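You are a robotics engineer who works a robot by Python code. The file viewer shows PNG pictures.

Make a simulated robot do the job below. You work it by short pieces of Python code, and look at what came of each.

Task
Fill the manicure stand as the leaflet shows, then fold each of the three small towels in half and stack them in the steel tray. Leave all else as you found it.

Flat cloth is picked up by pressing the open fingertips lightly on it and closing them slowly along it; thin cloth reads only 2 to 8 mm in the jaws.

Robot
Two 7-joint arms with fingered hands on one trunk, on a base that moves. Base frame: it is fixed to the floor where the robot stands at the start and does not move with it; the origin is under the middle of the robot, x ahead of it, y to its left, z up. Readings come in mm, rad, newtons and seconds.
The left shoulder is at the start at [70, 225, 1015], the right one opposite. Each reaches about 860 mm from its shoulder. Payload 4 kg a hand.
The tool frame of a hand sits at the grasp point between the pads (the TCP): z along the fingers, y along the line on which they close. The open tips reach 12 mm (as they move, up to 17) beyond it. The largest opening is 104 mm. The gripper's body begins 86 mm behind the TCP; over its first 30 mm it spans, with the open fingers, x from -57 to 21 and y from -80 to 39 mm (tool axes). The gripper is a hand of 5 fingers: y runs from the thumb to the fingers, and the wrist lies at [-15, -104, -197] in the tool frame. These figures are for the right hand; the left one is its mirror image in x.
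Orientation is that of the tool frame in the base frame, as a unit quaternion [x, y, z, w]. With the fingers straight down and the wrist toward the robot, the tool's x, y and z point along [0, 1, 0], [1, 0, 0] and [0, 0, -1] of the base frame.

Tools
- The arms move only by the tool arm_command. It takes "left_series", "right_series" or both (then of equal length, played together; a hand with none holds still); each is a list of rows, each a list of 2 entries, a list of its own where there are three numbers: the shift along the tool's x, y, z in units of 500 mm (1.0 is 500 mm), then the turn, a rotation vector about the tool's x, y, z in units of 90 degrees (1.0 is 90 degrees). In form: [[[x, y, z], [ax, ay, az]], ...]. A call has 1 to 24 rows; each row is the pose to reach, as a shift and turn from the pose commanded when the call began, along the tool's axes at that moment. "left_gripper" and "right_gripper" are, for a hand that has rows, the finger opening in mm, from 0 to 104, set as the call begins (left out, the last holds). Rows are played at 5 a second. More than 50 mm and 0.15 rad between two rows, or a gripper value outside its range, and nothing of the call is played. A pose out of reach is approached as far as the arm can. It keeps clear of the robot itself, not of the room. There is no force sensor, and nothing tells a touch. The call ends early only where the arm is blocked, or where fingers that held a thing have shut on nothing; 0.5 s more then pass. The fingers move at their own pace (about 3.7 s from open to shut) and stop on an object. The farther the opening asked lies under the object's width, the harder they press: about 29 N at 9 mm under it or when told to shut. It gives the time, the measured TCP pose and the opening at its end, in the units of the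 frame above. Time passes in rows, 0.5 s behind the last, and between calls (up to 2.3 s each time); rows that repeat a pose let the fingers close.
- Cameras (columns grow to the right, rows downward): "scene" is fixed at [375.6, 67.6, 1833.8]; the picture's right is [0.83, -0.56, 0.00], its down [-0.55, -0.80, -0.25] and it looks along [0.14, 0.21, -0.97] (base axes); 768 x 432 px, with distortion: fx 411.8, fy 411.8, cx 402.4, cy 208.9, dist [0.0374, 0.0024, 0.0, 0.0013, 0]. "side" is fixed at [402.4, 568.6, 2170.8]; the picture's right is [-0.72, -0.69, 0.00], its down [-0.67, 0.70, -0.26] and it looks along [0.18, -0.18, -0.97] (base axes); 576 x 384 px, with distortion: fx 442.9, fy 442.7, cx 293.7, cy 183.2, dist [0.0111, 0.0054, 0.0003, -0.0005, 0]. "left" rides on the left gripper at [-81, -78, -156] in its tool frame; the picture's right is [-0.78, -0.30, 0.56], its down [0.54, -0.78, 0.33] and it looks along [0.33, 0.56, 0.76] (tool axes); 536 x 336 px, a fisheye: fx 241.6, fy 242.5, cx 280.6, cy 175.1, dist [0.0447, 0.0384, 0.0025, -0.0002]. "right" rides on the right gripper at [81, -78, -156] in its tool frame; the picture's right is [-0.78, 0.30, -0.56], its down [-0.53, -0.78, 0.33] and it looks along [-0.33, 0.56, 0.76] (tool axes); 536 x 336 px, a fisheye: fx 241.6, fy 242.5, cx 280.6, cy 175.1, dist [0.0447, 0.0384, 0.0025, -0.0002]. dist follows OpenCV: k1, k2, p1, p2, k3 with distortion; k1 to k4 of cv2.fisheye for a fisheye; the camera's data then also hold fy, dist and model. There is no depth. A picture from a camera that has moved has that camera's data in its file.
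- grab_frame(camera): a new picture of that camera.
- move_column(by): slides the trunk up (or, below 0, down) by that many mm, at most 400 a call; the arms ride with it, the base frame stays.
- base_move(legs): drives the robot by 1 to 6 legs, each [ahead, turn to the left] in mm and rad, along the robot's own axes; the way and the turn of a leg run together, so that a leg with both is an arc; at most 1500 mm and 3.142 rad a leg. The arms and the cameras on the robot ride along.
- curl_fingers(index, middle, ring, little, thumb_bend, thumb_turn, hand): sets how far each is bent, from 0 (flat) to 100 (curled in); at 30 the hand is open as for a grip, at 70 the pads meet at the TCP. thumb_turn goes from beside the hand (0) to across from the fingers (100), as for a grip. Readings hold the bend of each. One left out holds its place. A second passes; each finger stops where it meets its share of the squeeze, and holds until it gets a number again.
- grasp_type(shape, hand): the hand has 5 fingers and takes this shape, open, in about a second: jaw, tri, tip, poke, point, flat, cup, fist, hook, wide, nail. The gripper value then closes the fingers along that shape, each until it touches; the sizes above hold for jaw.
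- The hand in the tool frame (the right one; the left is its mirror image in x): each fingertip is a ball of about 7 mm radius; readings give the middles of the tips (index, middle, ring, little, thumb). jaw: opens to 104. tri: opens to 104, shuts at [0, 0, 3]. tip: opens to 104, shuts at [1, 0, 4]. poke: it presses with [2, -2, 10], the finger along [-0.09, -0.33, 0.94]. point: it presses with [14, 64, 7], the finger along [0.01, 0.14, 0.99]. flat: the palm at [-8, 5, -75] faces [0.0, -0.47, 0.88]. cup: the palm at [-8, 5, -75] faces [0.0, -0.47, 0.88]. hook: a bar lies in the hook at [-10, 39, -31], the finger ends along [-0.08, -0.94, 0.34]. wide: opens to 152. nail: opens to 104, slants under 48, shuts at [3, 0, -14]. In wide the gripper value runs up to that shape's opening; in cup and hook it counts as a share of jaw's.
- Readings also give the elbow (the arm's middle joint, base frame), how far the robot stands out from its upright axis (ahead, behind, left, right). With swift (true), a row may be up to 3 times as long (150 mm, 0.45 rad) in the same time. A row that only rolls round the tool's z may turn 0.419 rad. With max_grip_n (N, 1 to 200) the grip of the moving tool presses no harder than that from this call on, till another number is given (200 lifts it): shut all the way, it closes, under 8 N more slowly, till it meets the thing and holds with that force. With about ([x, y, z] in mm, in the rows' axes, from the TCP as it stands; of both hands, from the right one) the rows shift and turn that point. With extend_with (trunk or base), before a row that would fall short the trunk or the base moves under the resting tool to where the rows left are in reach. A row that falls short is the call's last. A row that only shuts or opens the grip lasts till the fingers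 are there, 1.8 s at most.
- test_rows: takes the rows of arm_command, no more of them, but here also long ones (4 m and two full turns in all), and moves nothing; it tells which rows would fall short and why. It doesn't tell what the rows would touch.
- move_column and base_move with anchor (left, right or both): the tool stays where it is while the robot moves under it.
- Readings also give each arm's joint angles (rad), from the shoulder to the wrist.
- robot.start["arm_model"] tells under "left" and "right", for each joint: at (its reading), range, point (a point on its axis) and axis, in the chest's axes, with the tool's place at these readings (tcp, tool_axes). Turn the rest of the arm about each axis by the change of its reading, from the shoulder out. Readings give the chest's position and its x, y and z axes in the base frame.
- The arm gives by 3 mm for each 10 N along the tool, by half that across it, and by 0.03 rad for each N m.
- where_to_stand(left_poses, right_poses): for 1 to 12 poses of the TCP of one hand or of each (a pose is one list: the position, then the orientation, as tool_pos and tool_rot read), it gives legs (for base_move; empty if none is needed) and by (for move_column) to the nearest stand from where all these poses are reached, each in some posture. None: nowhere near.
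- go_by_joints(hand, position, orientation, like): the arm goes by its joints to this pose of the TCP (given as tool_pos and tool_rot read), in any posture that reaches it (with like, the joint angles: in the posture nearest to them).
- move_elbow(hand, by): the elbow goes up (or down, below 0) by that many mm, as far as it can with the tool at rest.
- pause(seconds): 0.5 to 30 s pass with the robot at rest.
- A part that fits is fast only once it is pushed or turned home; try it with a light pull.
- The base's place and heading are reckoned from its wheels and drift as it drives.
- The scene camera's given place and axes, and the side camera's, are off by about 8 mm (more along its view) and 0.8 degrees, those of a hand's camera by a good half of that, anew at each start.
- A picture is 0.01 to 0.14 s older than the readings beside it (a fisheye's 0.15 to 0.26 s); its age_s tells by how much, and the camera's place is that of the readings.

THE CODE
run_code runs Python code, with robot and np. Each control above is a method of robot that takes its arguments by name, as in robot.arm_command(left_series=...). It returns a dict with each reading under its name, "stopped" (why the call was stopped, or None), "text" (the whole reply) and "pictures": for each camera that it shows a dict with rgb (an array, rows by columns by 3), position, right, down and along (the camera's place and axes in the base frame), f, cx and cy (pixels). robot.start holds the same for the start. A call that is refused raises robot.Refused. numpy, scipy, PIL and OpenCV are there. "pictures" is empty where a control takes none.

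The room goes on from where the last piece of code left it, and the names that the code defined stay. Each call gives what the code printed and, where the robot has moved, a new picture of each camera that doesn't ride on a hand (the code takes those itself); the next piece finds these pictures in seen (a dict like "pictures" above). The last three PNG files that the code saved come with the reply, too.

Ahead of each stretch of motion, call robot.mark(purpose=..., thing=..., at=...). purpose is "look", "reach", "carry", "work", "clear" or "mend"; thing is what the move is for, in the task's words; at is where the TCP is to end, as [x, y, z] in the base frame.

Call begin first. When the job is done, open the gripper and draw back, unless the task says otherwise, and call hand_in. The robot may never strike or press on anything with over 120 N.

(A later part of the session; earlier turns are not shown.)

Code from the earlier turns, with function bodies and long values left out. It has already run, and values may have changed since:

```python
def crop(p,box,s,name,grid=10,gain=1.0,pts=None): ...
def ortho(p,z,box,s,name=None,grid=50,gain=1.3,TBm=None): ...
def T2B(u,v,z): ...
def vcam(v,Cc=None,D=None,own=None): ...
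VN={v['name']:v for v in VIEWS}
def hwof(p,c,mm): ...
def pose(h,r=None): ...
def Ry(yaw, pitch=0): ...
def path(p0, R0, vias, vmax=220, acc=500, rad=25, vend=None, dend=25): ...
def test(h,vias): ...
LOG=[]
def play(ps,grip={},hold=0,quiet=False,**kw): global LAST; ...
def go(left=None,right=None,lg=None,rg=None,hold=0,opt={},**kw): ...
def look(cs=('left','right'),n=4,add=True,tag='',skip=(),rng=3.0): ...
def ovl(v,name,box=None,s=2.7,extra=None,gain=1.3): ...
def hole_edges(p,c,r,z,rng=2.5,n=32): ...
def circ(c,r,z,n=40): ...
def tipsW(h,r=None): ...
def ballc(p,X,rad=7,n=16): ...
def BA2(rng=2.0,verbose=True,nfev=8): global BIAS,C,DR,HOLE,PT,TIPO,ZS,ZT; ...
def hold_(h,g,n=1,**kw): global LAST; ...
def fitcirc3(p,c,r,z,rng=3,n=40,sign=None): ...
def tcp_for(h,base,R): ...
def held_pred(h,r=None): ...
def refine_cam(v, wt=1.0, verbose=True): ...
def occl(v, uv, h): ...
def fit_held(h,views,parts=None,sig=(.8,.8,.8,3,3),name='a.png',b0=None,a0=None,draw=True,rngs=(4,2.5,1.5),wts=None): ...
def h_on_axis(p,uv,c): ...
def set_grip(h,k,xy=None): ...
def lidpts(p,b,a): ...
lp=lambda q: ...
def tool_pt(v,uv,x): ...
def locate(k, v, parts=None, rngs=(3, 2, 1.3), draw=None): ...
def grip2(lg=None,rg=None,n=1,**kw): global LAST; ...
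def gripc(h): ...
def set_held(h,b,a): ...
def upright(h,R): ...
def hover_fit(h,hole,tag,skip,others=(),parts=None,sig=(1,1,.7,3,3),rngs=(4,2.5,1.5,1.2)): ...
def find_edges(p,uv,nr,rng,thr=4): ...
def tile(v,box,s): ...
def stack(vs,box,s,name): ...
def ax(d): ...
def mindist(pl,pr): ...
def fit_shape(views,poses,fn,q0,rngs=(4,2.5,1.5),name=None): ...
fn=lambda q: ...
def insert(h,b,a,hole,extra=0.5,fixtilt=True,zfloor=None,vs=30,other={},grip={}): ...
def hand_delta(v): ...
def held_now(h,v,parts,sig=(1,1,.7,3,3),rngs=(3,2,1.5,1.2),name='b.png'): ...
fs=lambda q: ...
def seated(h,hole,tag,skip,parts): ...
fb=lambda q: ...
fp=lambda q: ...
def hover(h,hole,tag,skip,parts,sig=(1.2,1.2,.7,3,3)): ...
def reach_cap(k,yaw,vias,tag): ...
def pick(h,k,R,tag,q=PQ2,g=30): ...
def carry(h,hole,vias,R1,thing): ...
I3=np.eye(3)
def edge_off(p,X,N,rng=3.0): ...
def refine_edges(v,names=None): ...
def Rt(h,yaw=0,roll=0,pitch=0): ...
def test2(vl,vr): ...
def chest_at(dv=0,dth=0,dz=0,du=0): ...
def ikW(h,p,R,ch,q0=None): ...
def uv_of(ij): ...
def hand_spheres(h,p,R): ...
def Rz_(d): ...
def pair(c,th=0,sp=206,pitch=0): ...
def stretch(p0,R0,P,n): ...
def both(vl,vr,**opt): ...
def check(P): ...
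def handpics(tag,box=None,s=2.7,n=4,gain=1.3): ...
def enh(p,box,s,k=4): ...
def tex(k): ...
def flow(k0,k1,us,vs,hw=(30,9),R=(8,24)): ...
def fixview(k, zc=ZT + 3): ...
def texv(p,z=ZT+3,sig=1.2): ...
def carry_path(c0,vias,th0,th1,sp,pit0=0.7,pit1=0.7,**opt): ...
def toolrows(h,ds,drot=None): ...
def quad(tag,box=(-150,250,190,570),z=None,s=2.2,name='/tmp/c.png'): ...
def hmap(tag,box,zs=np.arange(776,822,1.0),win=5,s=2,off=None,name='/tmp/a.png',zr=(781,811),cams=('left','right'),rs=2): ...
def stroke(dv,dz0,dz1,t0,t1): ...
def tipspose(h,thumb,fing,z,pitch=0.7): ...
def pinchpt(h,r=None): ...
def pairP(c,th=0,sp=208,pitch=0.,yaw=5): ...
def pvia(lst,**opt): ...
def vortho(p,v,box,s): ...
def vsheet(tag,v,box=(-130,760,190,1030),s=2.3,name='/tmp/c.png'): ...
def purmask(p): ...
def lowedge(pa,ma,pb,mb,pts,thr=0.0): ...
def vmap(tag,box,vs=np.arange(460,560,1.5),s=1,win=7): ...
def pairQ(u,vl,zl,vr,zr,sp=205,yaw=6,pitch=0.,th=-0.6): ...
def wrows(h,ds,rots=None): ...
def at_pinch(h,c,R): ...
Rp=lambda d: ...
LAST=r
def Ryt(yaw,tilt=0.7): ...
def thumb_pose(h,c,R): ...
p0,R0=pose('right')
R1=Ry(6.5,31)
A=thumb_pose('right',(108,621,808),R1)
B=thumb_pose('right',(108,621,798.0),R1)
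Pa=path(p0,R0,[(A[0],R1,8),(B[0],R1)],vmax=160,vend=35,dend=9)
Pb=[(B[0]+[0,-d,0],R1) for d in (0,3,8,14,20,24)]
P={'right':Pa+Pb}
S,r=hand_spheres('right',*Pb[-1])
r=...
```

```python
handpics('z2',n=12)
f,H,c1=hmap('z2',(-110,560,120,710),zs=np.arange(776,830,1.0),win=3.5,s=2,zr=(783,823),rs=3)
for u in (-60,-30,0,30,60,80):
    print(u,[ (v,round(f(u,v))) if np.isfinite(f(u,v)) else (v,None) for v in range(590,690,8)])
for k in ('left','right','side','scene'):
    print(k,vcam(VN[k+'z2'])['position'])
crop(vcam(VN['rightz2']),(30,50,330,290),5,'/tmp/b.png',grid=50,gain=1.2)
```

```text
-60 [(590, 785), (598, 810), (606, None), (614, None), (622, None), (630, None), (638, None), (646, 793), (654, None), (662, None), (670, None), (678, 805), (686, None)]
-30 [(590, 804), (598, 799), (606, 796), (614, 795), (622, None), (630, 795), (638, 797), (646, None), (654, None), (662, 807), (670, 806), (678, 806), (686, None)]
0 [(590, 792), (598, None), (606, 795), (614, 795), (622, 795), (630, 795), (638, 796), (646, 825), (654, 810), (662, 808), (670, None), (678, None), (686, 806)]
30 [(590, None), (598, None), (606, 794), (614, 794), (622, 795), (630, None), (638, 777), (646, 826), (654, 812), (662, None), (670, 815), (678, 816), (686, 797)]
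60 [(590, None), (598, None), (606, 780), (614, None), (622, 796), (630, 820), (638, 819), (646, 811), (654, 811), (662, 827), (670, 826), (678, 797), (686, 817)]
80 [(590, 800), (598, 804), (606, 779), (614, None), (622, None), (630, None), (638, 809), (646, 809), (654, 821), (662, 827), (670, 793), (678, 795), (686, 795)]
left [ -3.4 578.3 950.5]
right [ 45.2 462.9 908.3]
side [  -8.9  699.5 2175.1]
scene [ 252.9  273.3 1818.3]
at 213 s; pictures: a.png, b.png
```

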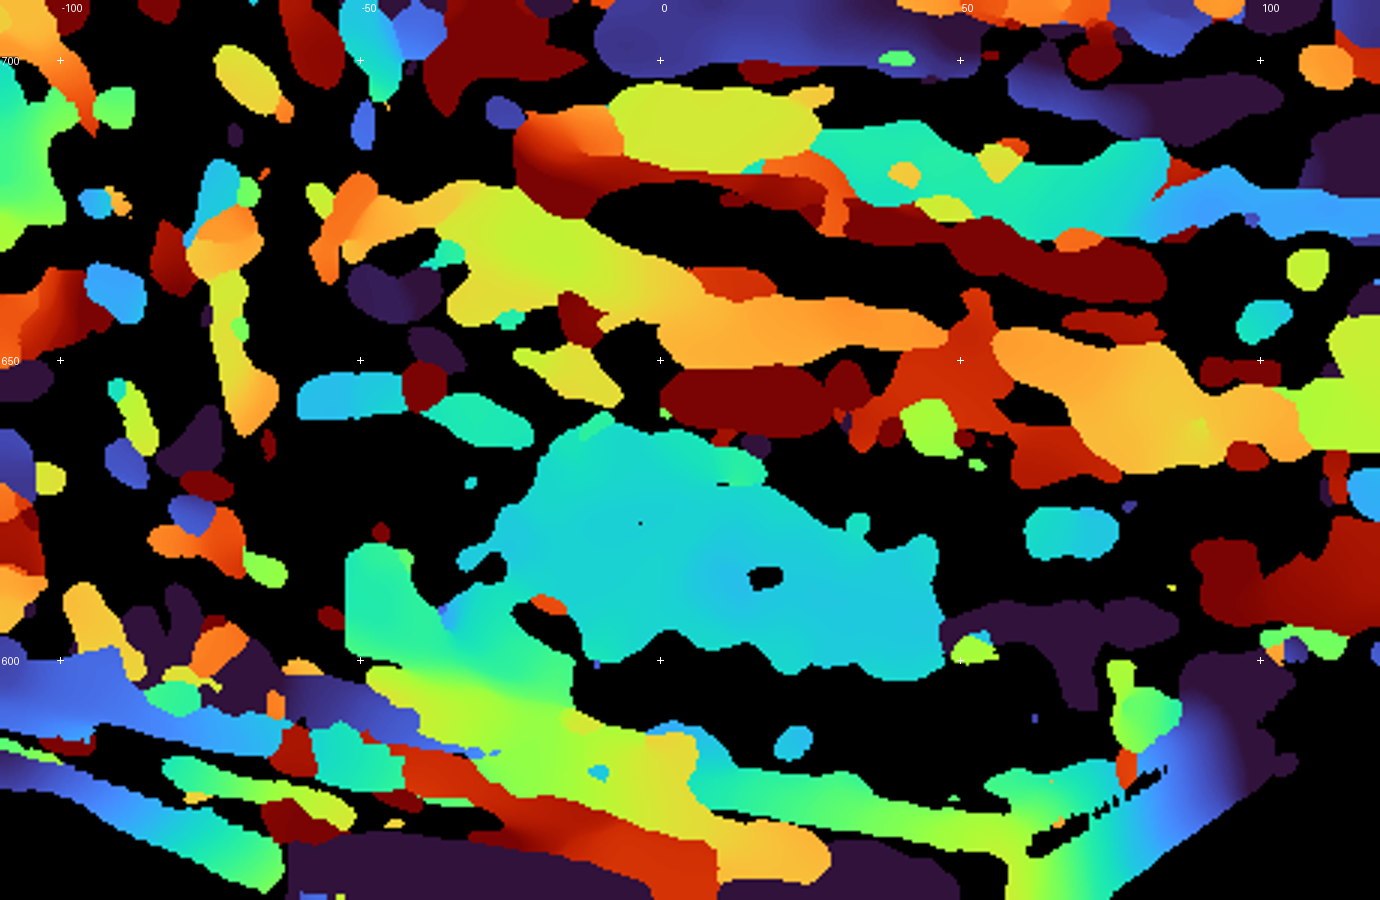

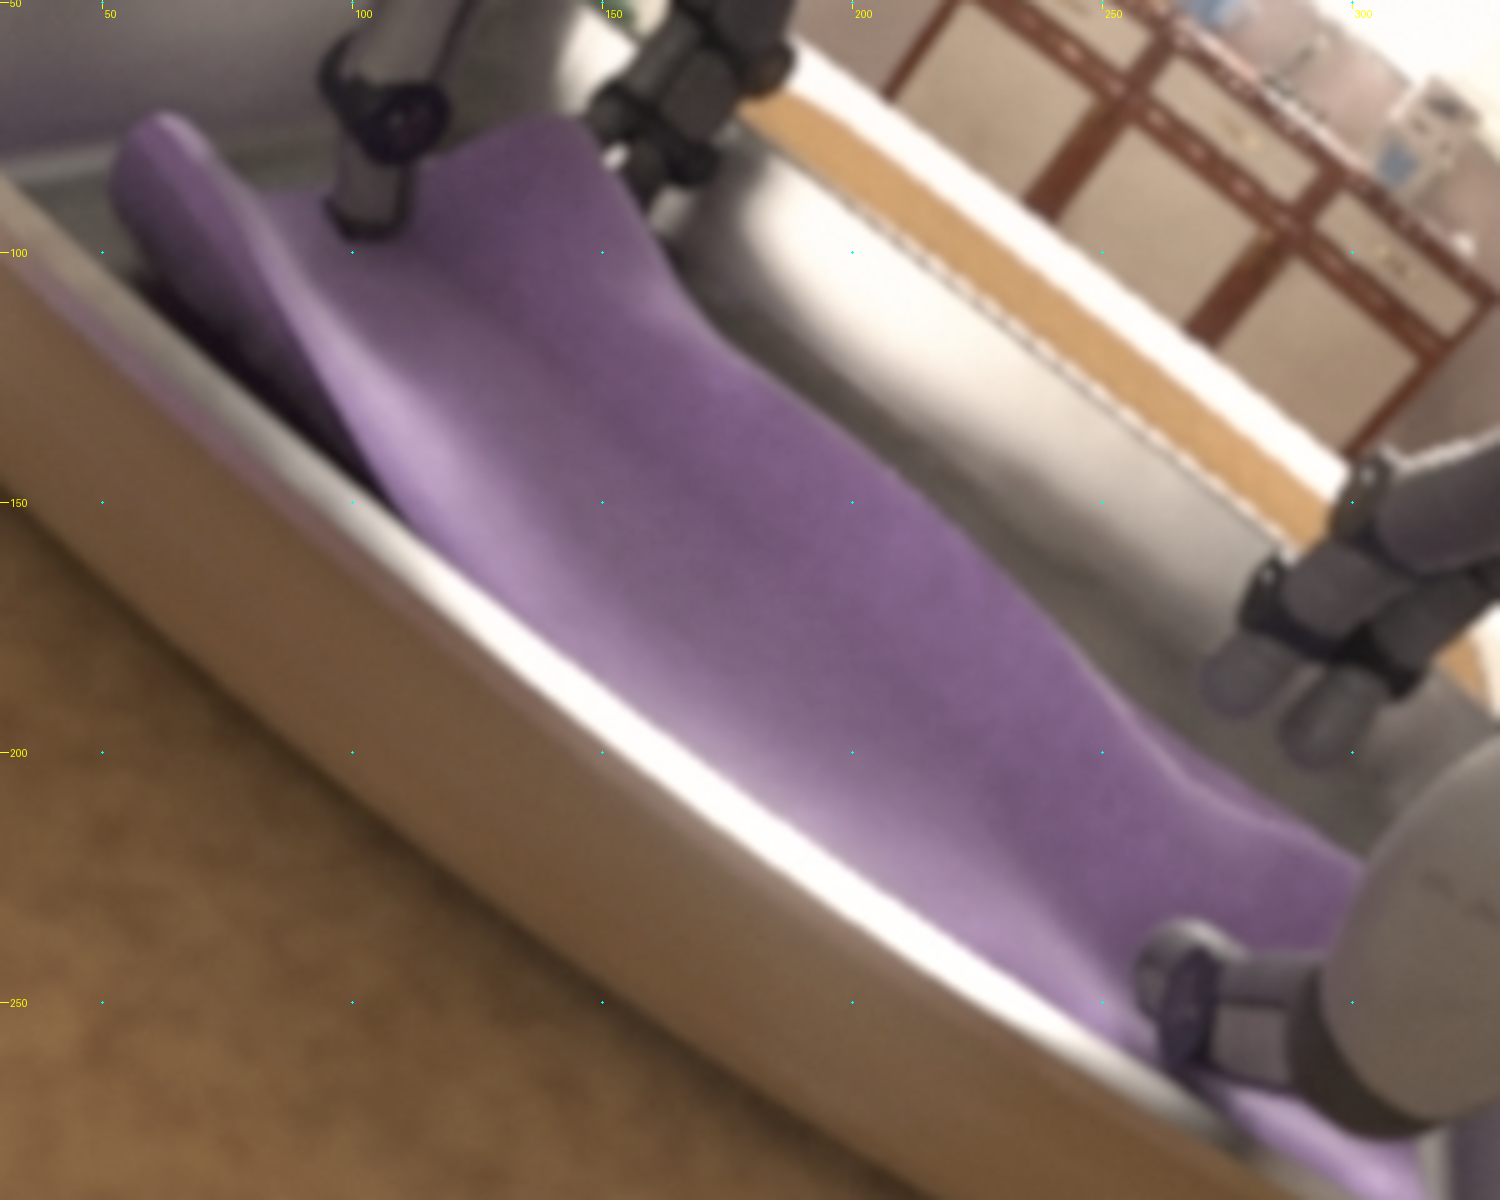

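```python
p0,R0=pose('right')
Pb=[(p0+[0,d,0],R0) for d in (4,11,19,26,29)]
Pc=[(p0+[1,29,5],R0),(p0+[4,26,13],Ry(6.5,28))]
P={'right':Pb+Pc}; P['left']=[pose('left')]*len(P['right'])
check(P)
robot.mark(purpose='mend',thing='purple towel in the tray',at=T2B(*Pc[-1][0]).tolist())
play({'right':P['right']})
handpics('z3')
quad('z3',box=(-150,530,210,750),z=797,s=2.6)
```

```text
n 7 gap [90, 89, 83, 78, 75, 73, 66]
right max step 9.1 0.054
left max step 0.0 0.0
['every row is in reach']
rows 7 t 214.9 stopped None chest [ 269.6   87.  1304.4]
right [110.5 644.  826.8] err [-0.1  0.2 -0.8] rot err deg [0.03, 0.2, 0.03] w 34.4 tips [[8.8, 25.7, 3.6], [-9.0, 25.6, 4.4], [0.3, -25.1, 3.2]] q [0.68, -0.15, -1.51, 1.0, -0.52, -1.08, 1.68]
["right joints allow a turn about the tool's z of: [0.0, -1.745]"]
at 215 s; pictures: scene, side, a.png, b.png, c.png
```

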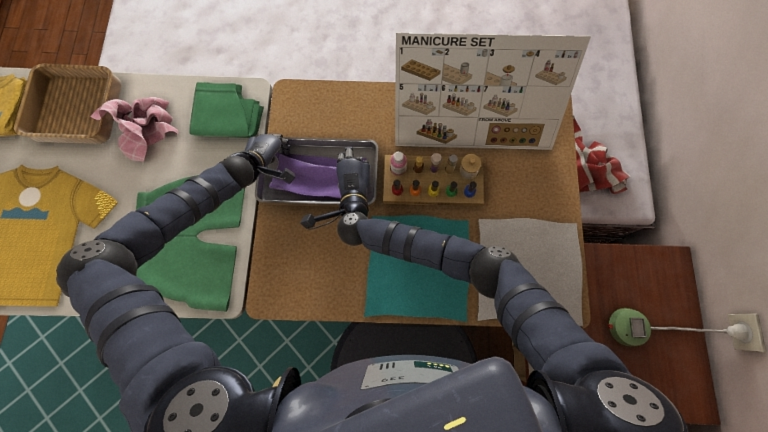

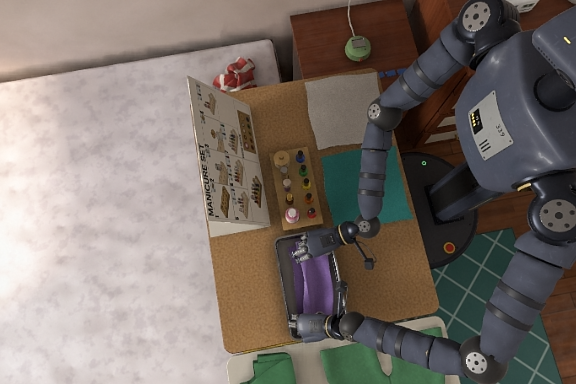

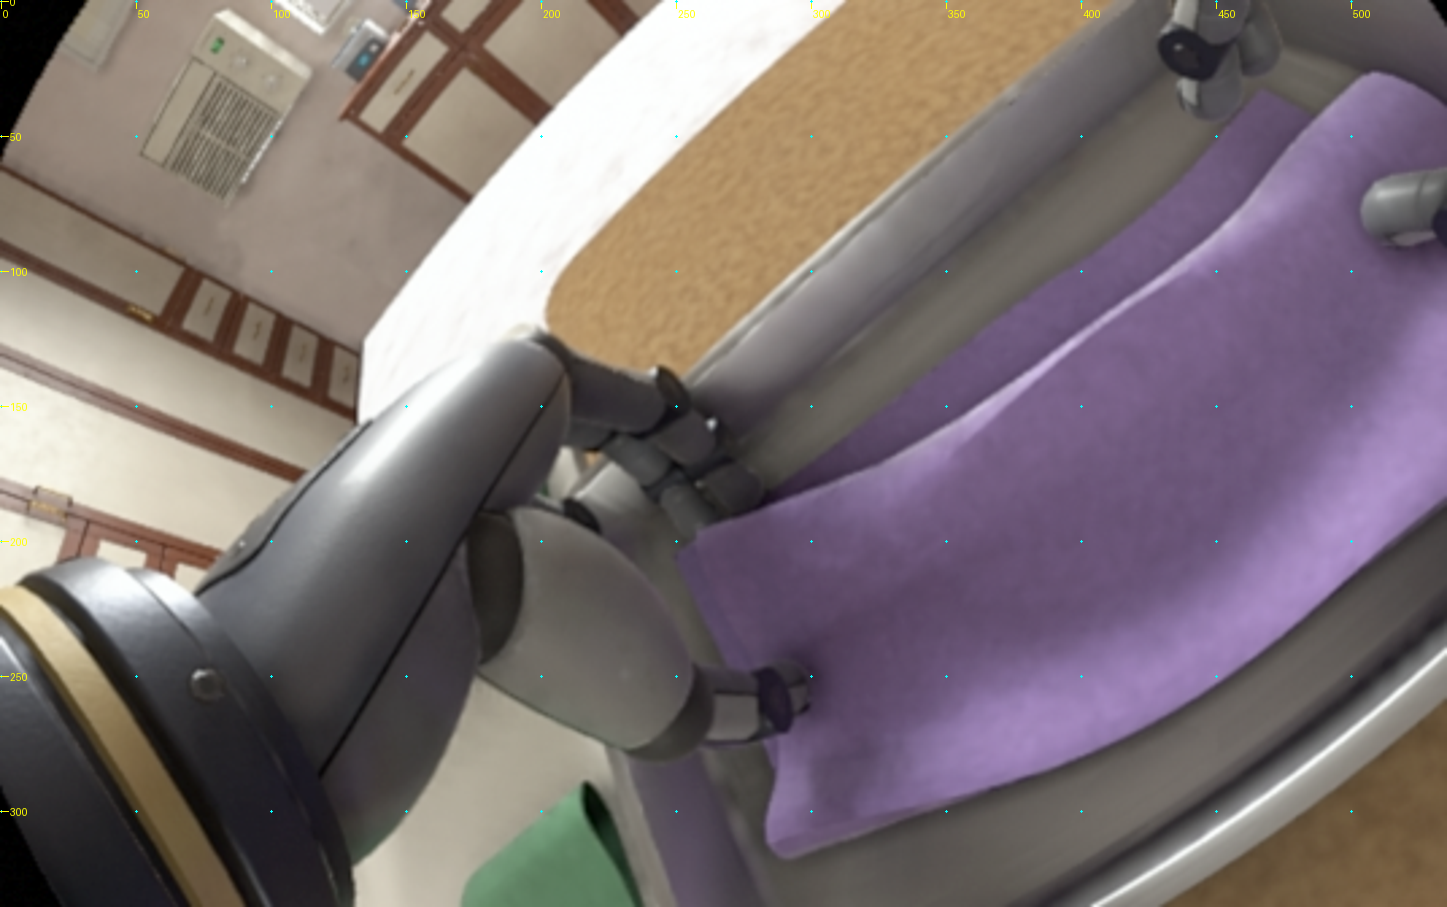

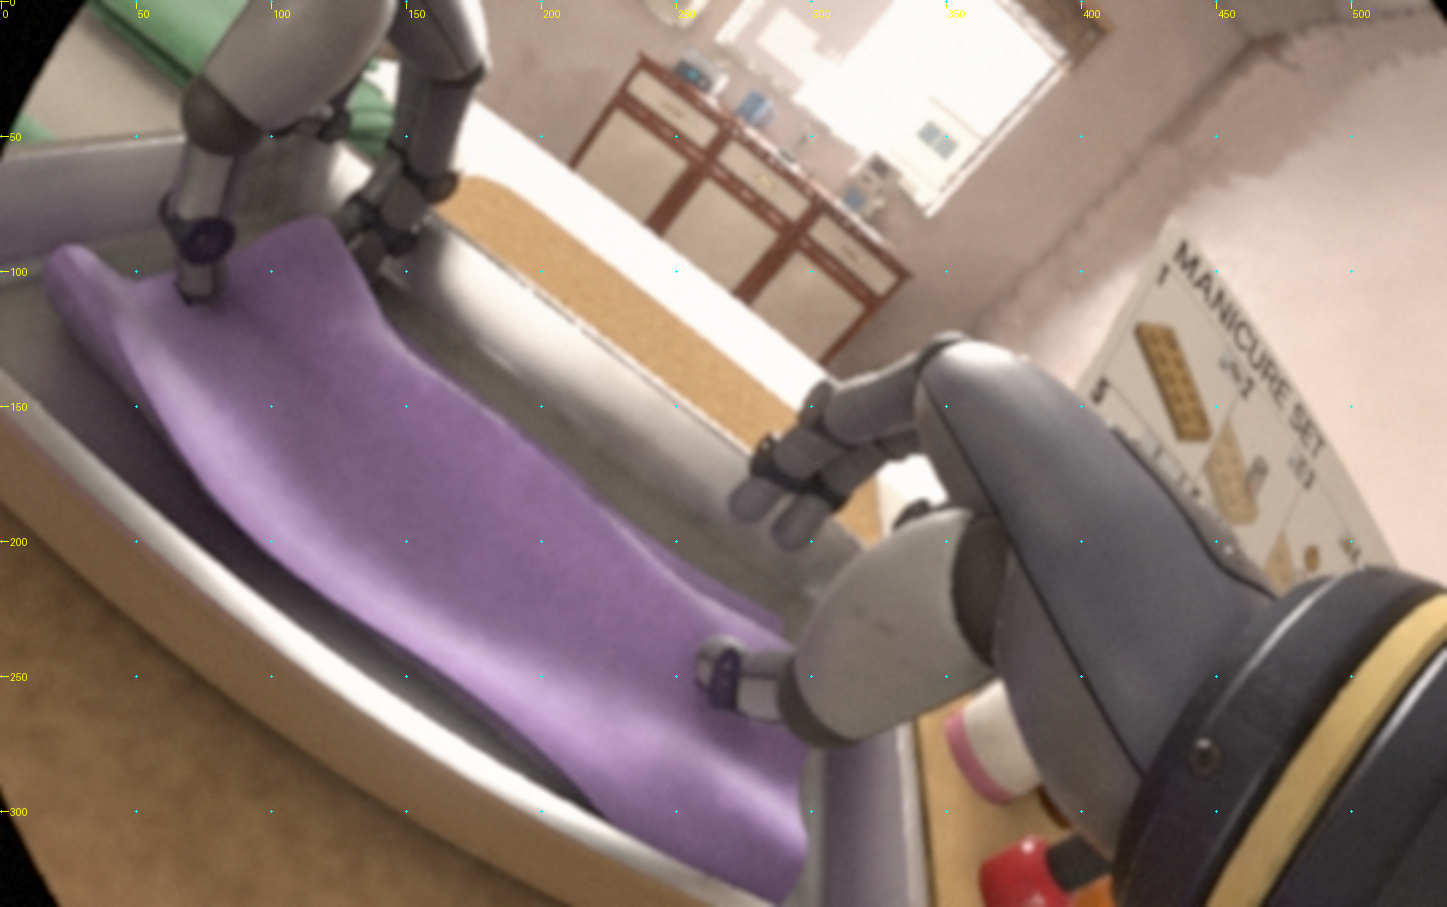

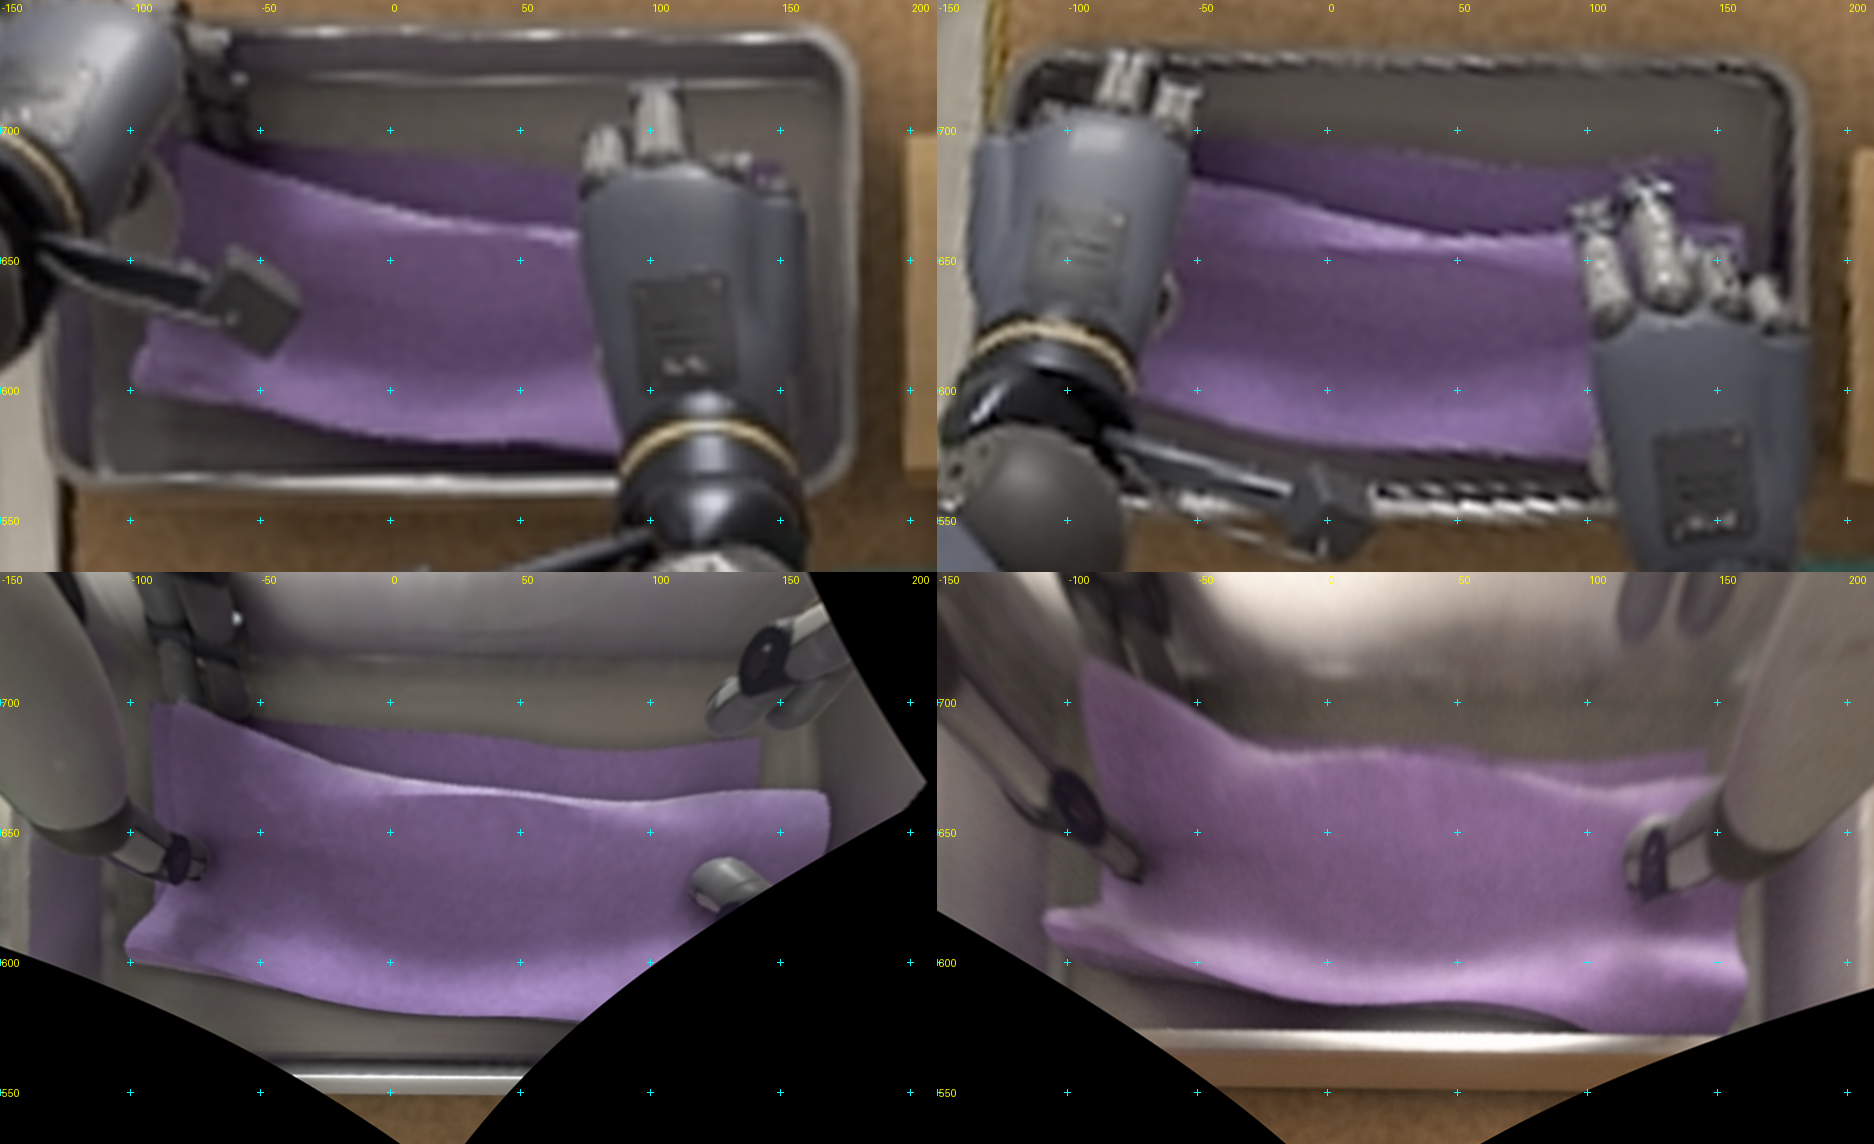

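```python
p0,R0=pose('right')
R1=Ryt(8,2.4)
P={'right':path(p0,R0,[((121,619,820),R1,10),((121,617.5,802.0),R1)],vmax=200,vend=40,dend=10)}
P['left']=[pose('left')]*len(P['right'])
check(P)
print(mindist([pose('left')],[(np.array(c,float),R1) for c in [(118,620,830),(114,640,857),(112,660,857),(113,650,840),(114,635,820),(115,622,802)]]))
robot.mark(purpose='mend',thing='top layer of the purple towel',at=T2B(121,617.5,802).tolist())
play({'right':P['right']},{'right':48})
handpics('z4')
```

```text
n 8 gap [65, 60, 53, 46, 41, 39, 38, 38]
right max step 8.4 0.105
left max step 0.0 0.0
['every row is in reach']
[39 38 30 22 23 31]
rows 8 t 217.1 stopped None chest [ 270.    86.5 1305. ]
right [120.3 617.6 804. ] err [-0.7  0.1  2. ] rot err deg [-0.06, -0.27, -0.16] w 45.6 tips [[8.2, 31.6, 3.7], [-8.6, 32.0, 4.4], [-0.7, -32.0, 3.5]] q [0.81, -0.14, -1.49, 1.01, 0.13, -1.09, 1.33]
["right joints allow a turn about the tool's z of: [0.175, -0.873]"]
at 217 s; pictures: scene, side, a.png, b.png
```

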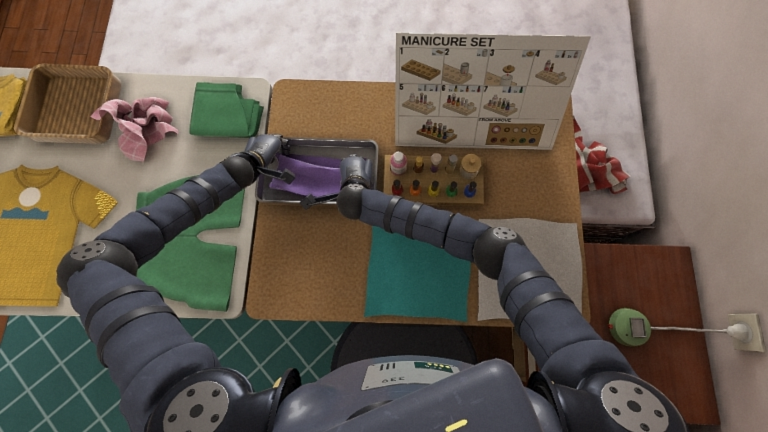

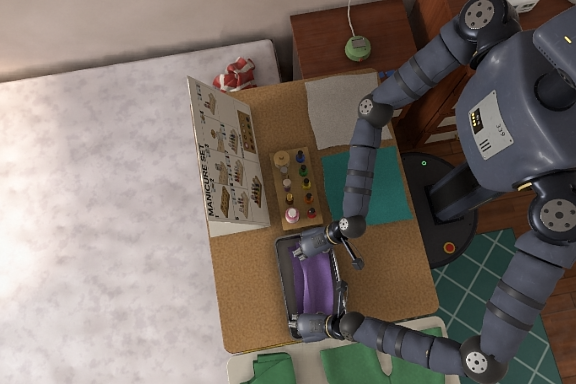

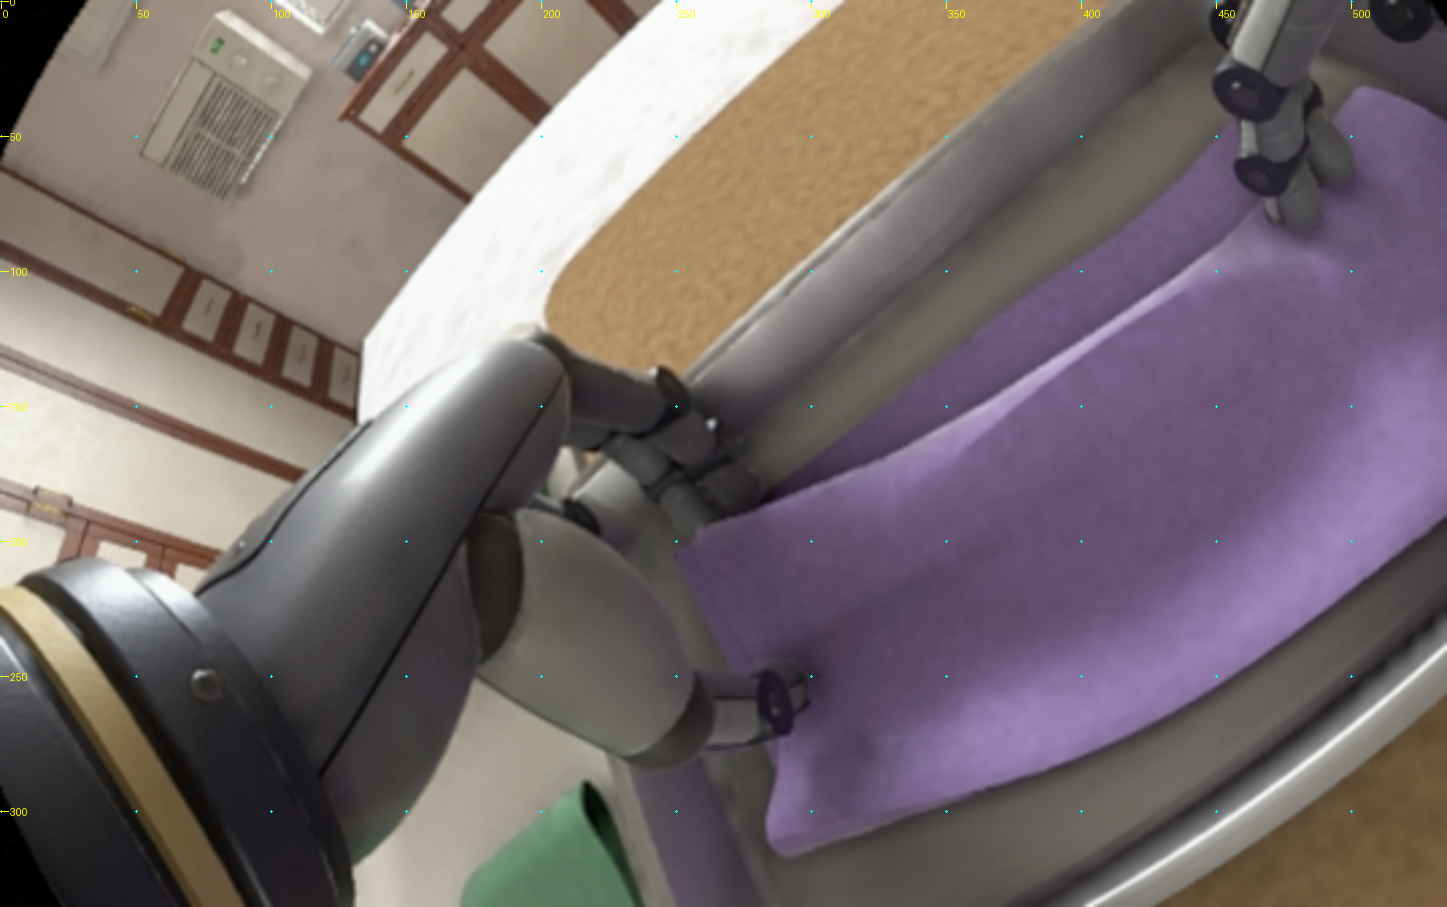

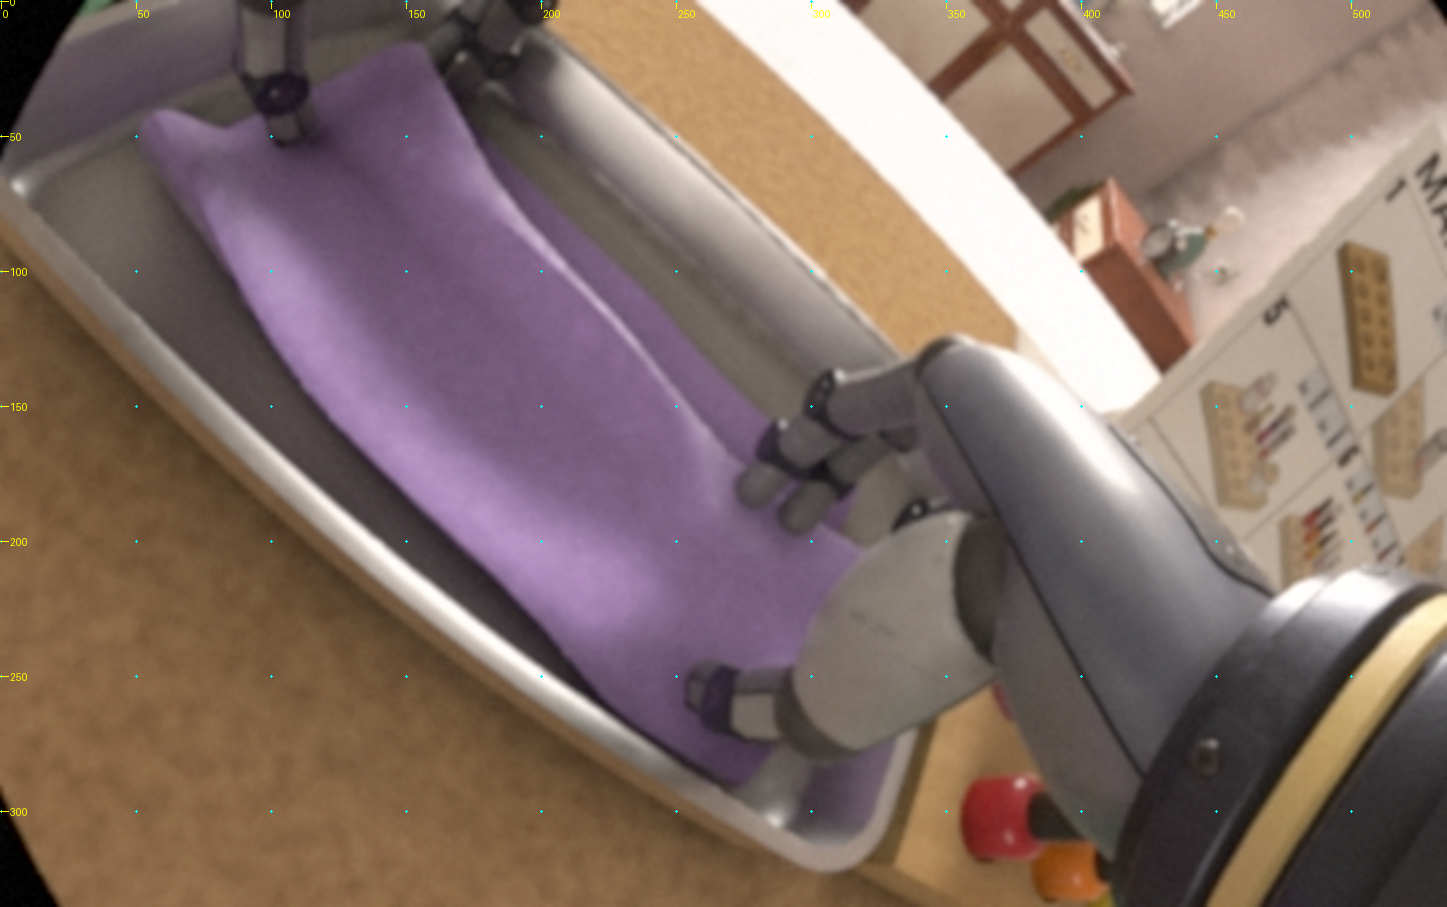

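```python
r=grip2(None,0,n=2,max_grip_n=7.9)
handpics('z5')
```

```text
grip t 220.0 None right [119.5 617.6 804.8] w 12.4 tips [[9.1, 8.7, 4.9], [-9.4, 13.5, 3.3], [1.7, -15.0, 1.8]]
at 220 s; pictures: scene, side, a.png, b.png
```

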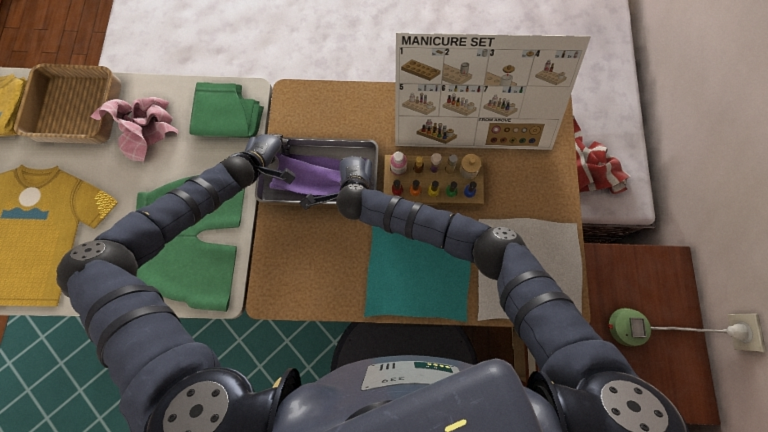

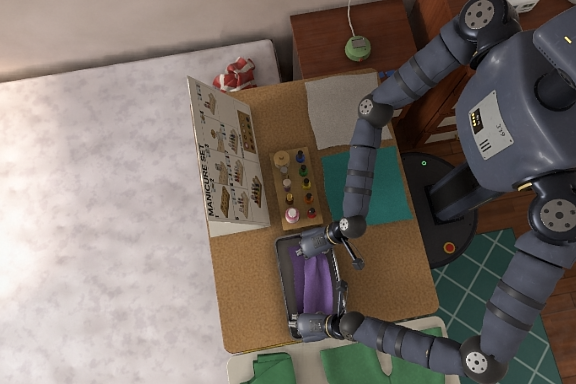

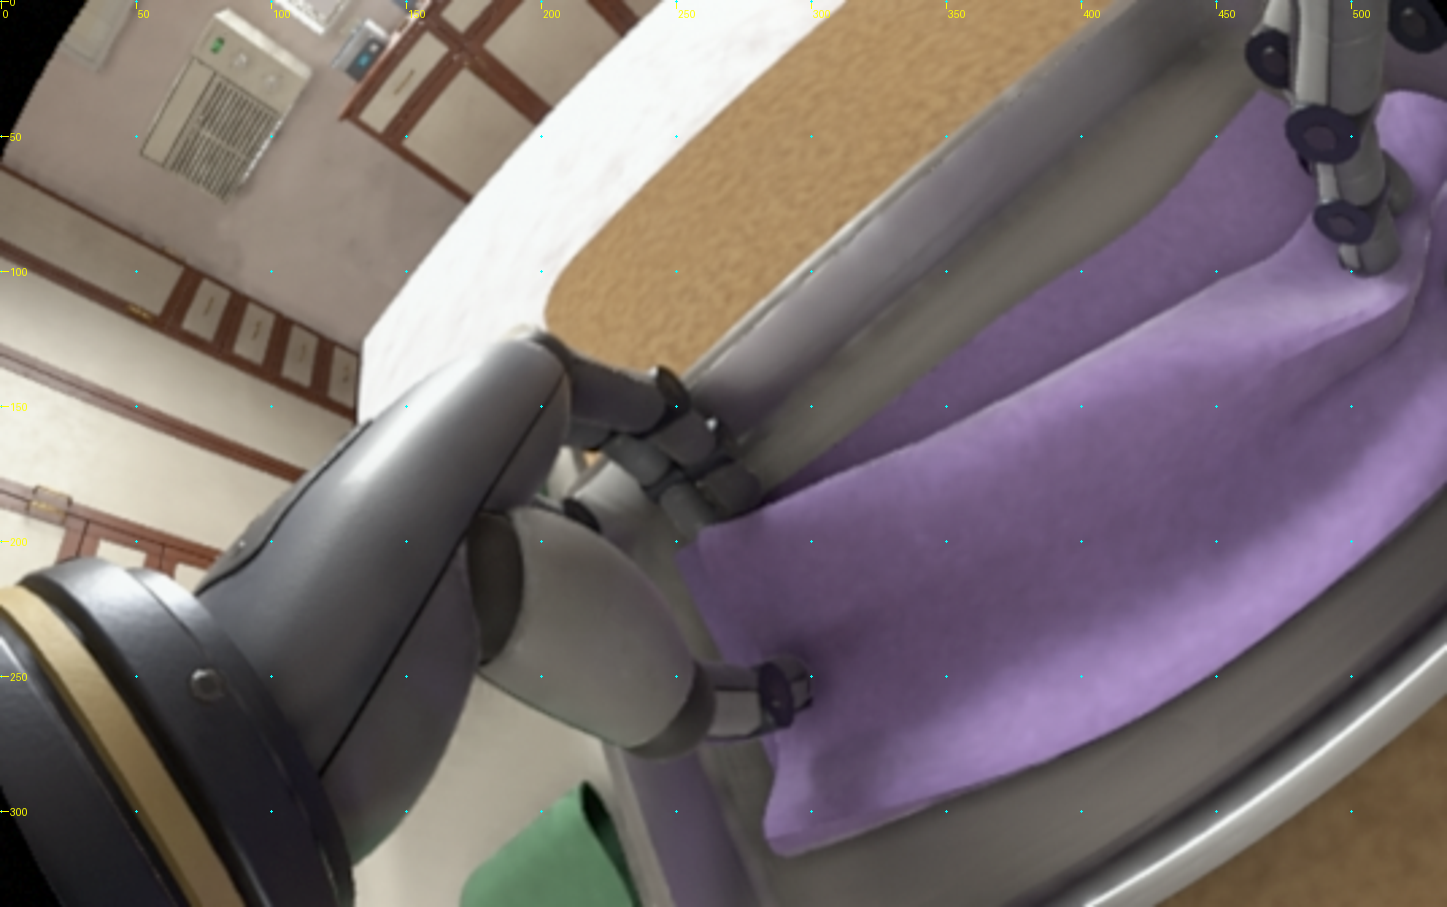

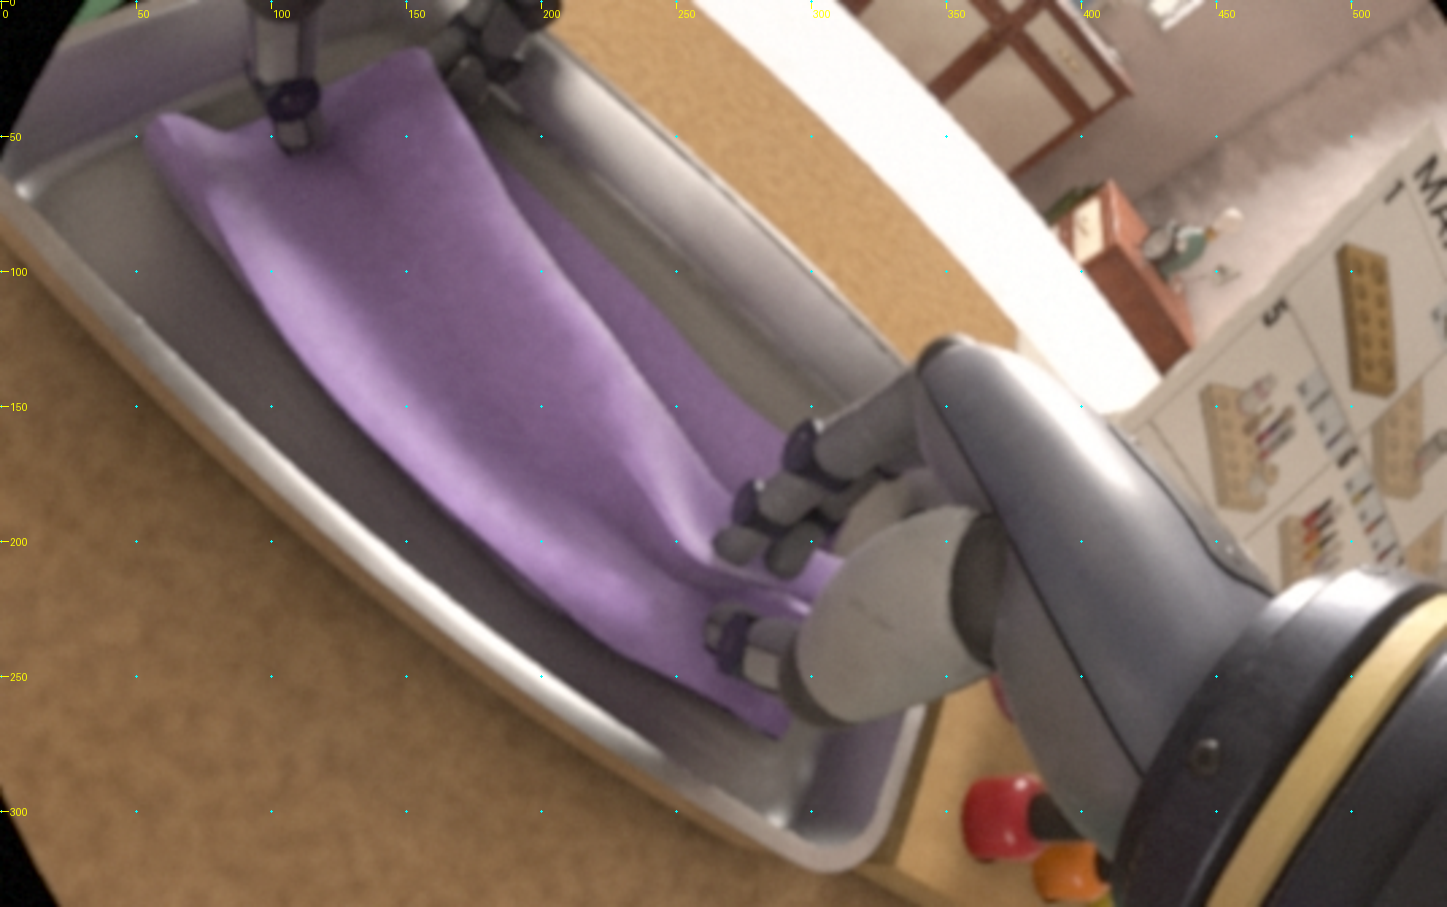

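```python
quad('z5',box=(-20,540,200,720),z=797,s=4)
crop(vcam(VN['leftz5']),(400,0,536,160),8,'/tmp/a.png',grid=50,gain=1.3)
crop(vcam(VN['rightz5']),(200,130,350,290),8,'/tmp/b.png',grid=50,gain=1.3)
```

```text
at 220 s; pictures: c.png, a.png, b.png
```

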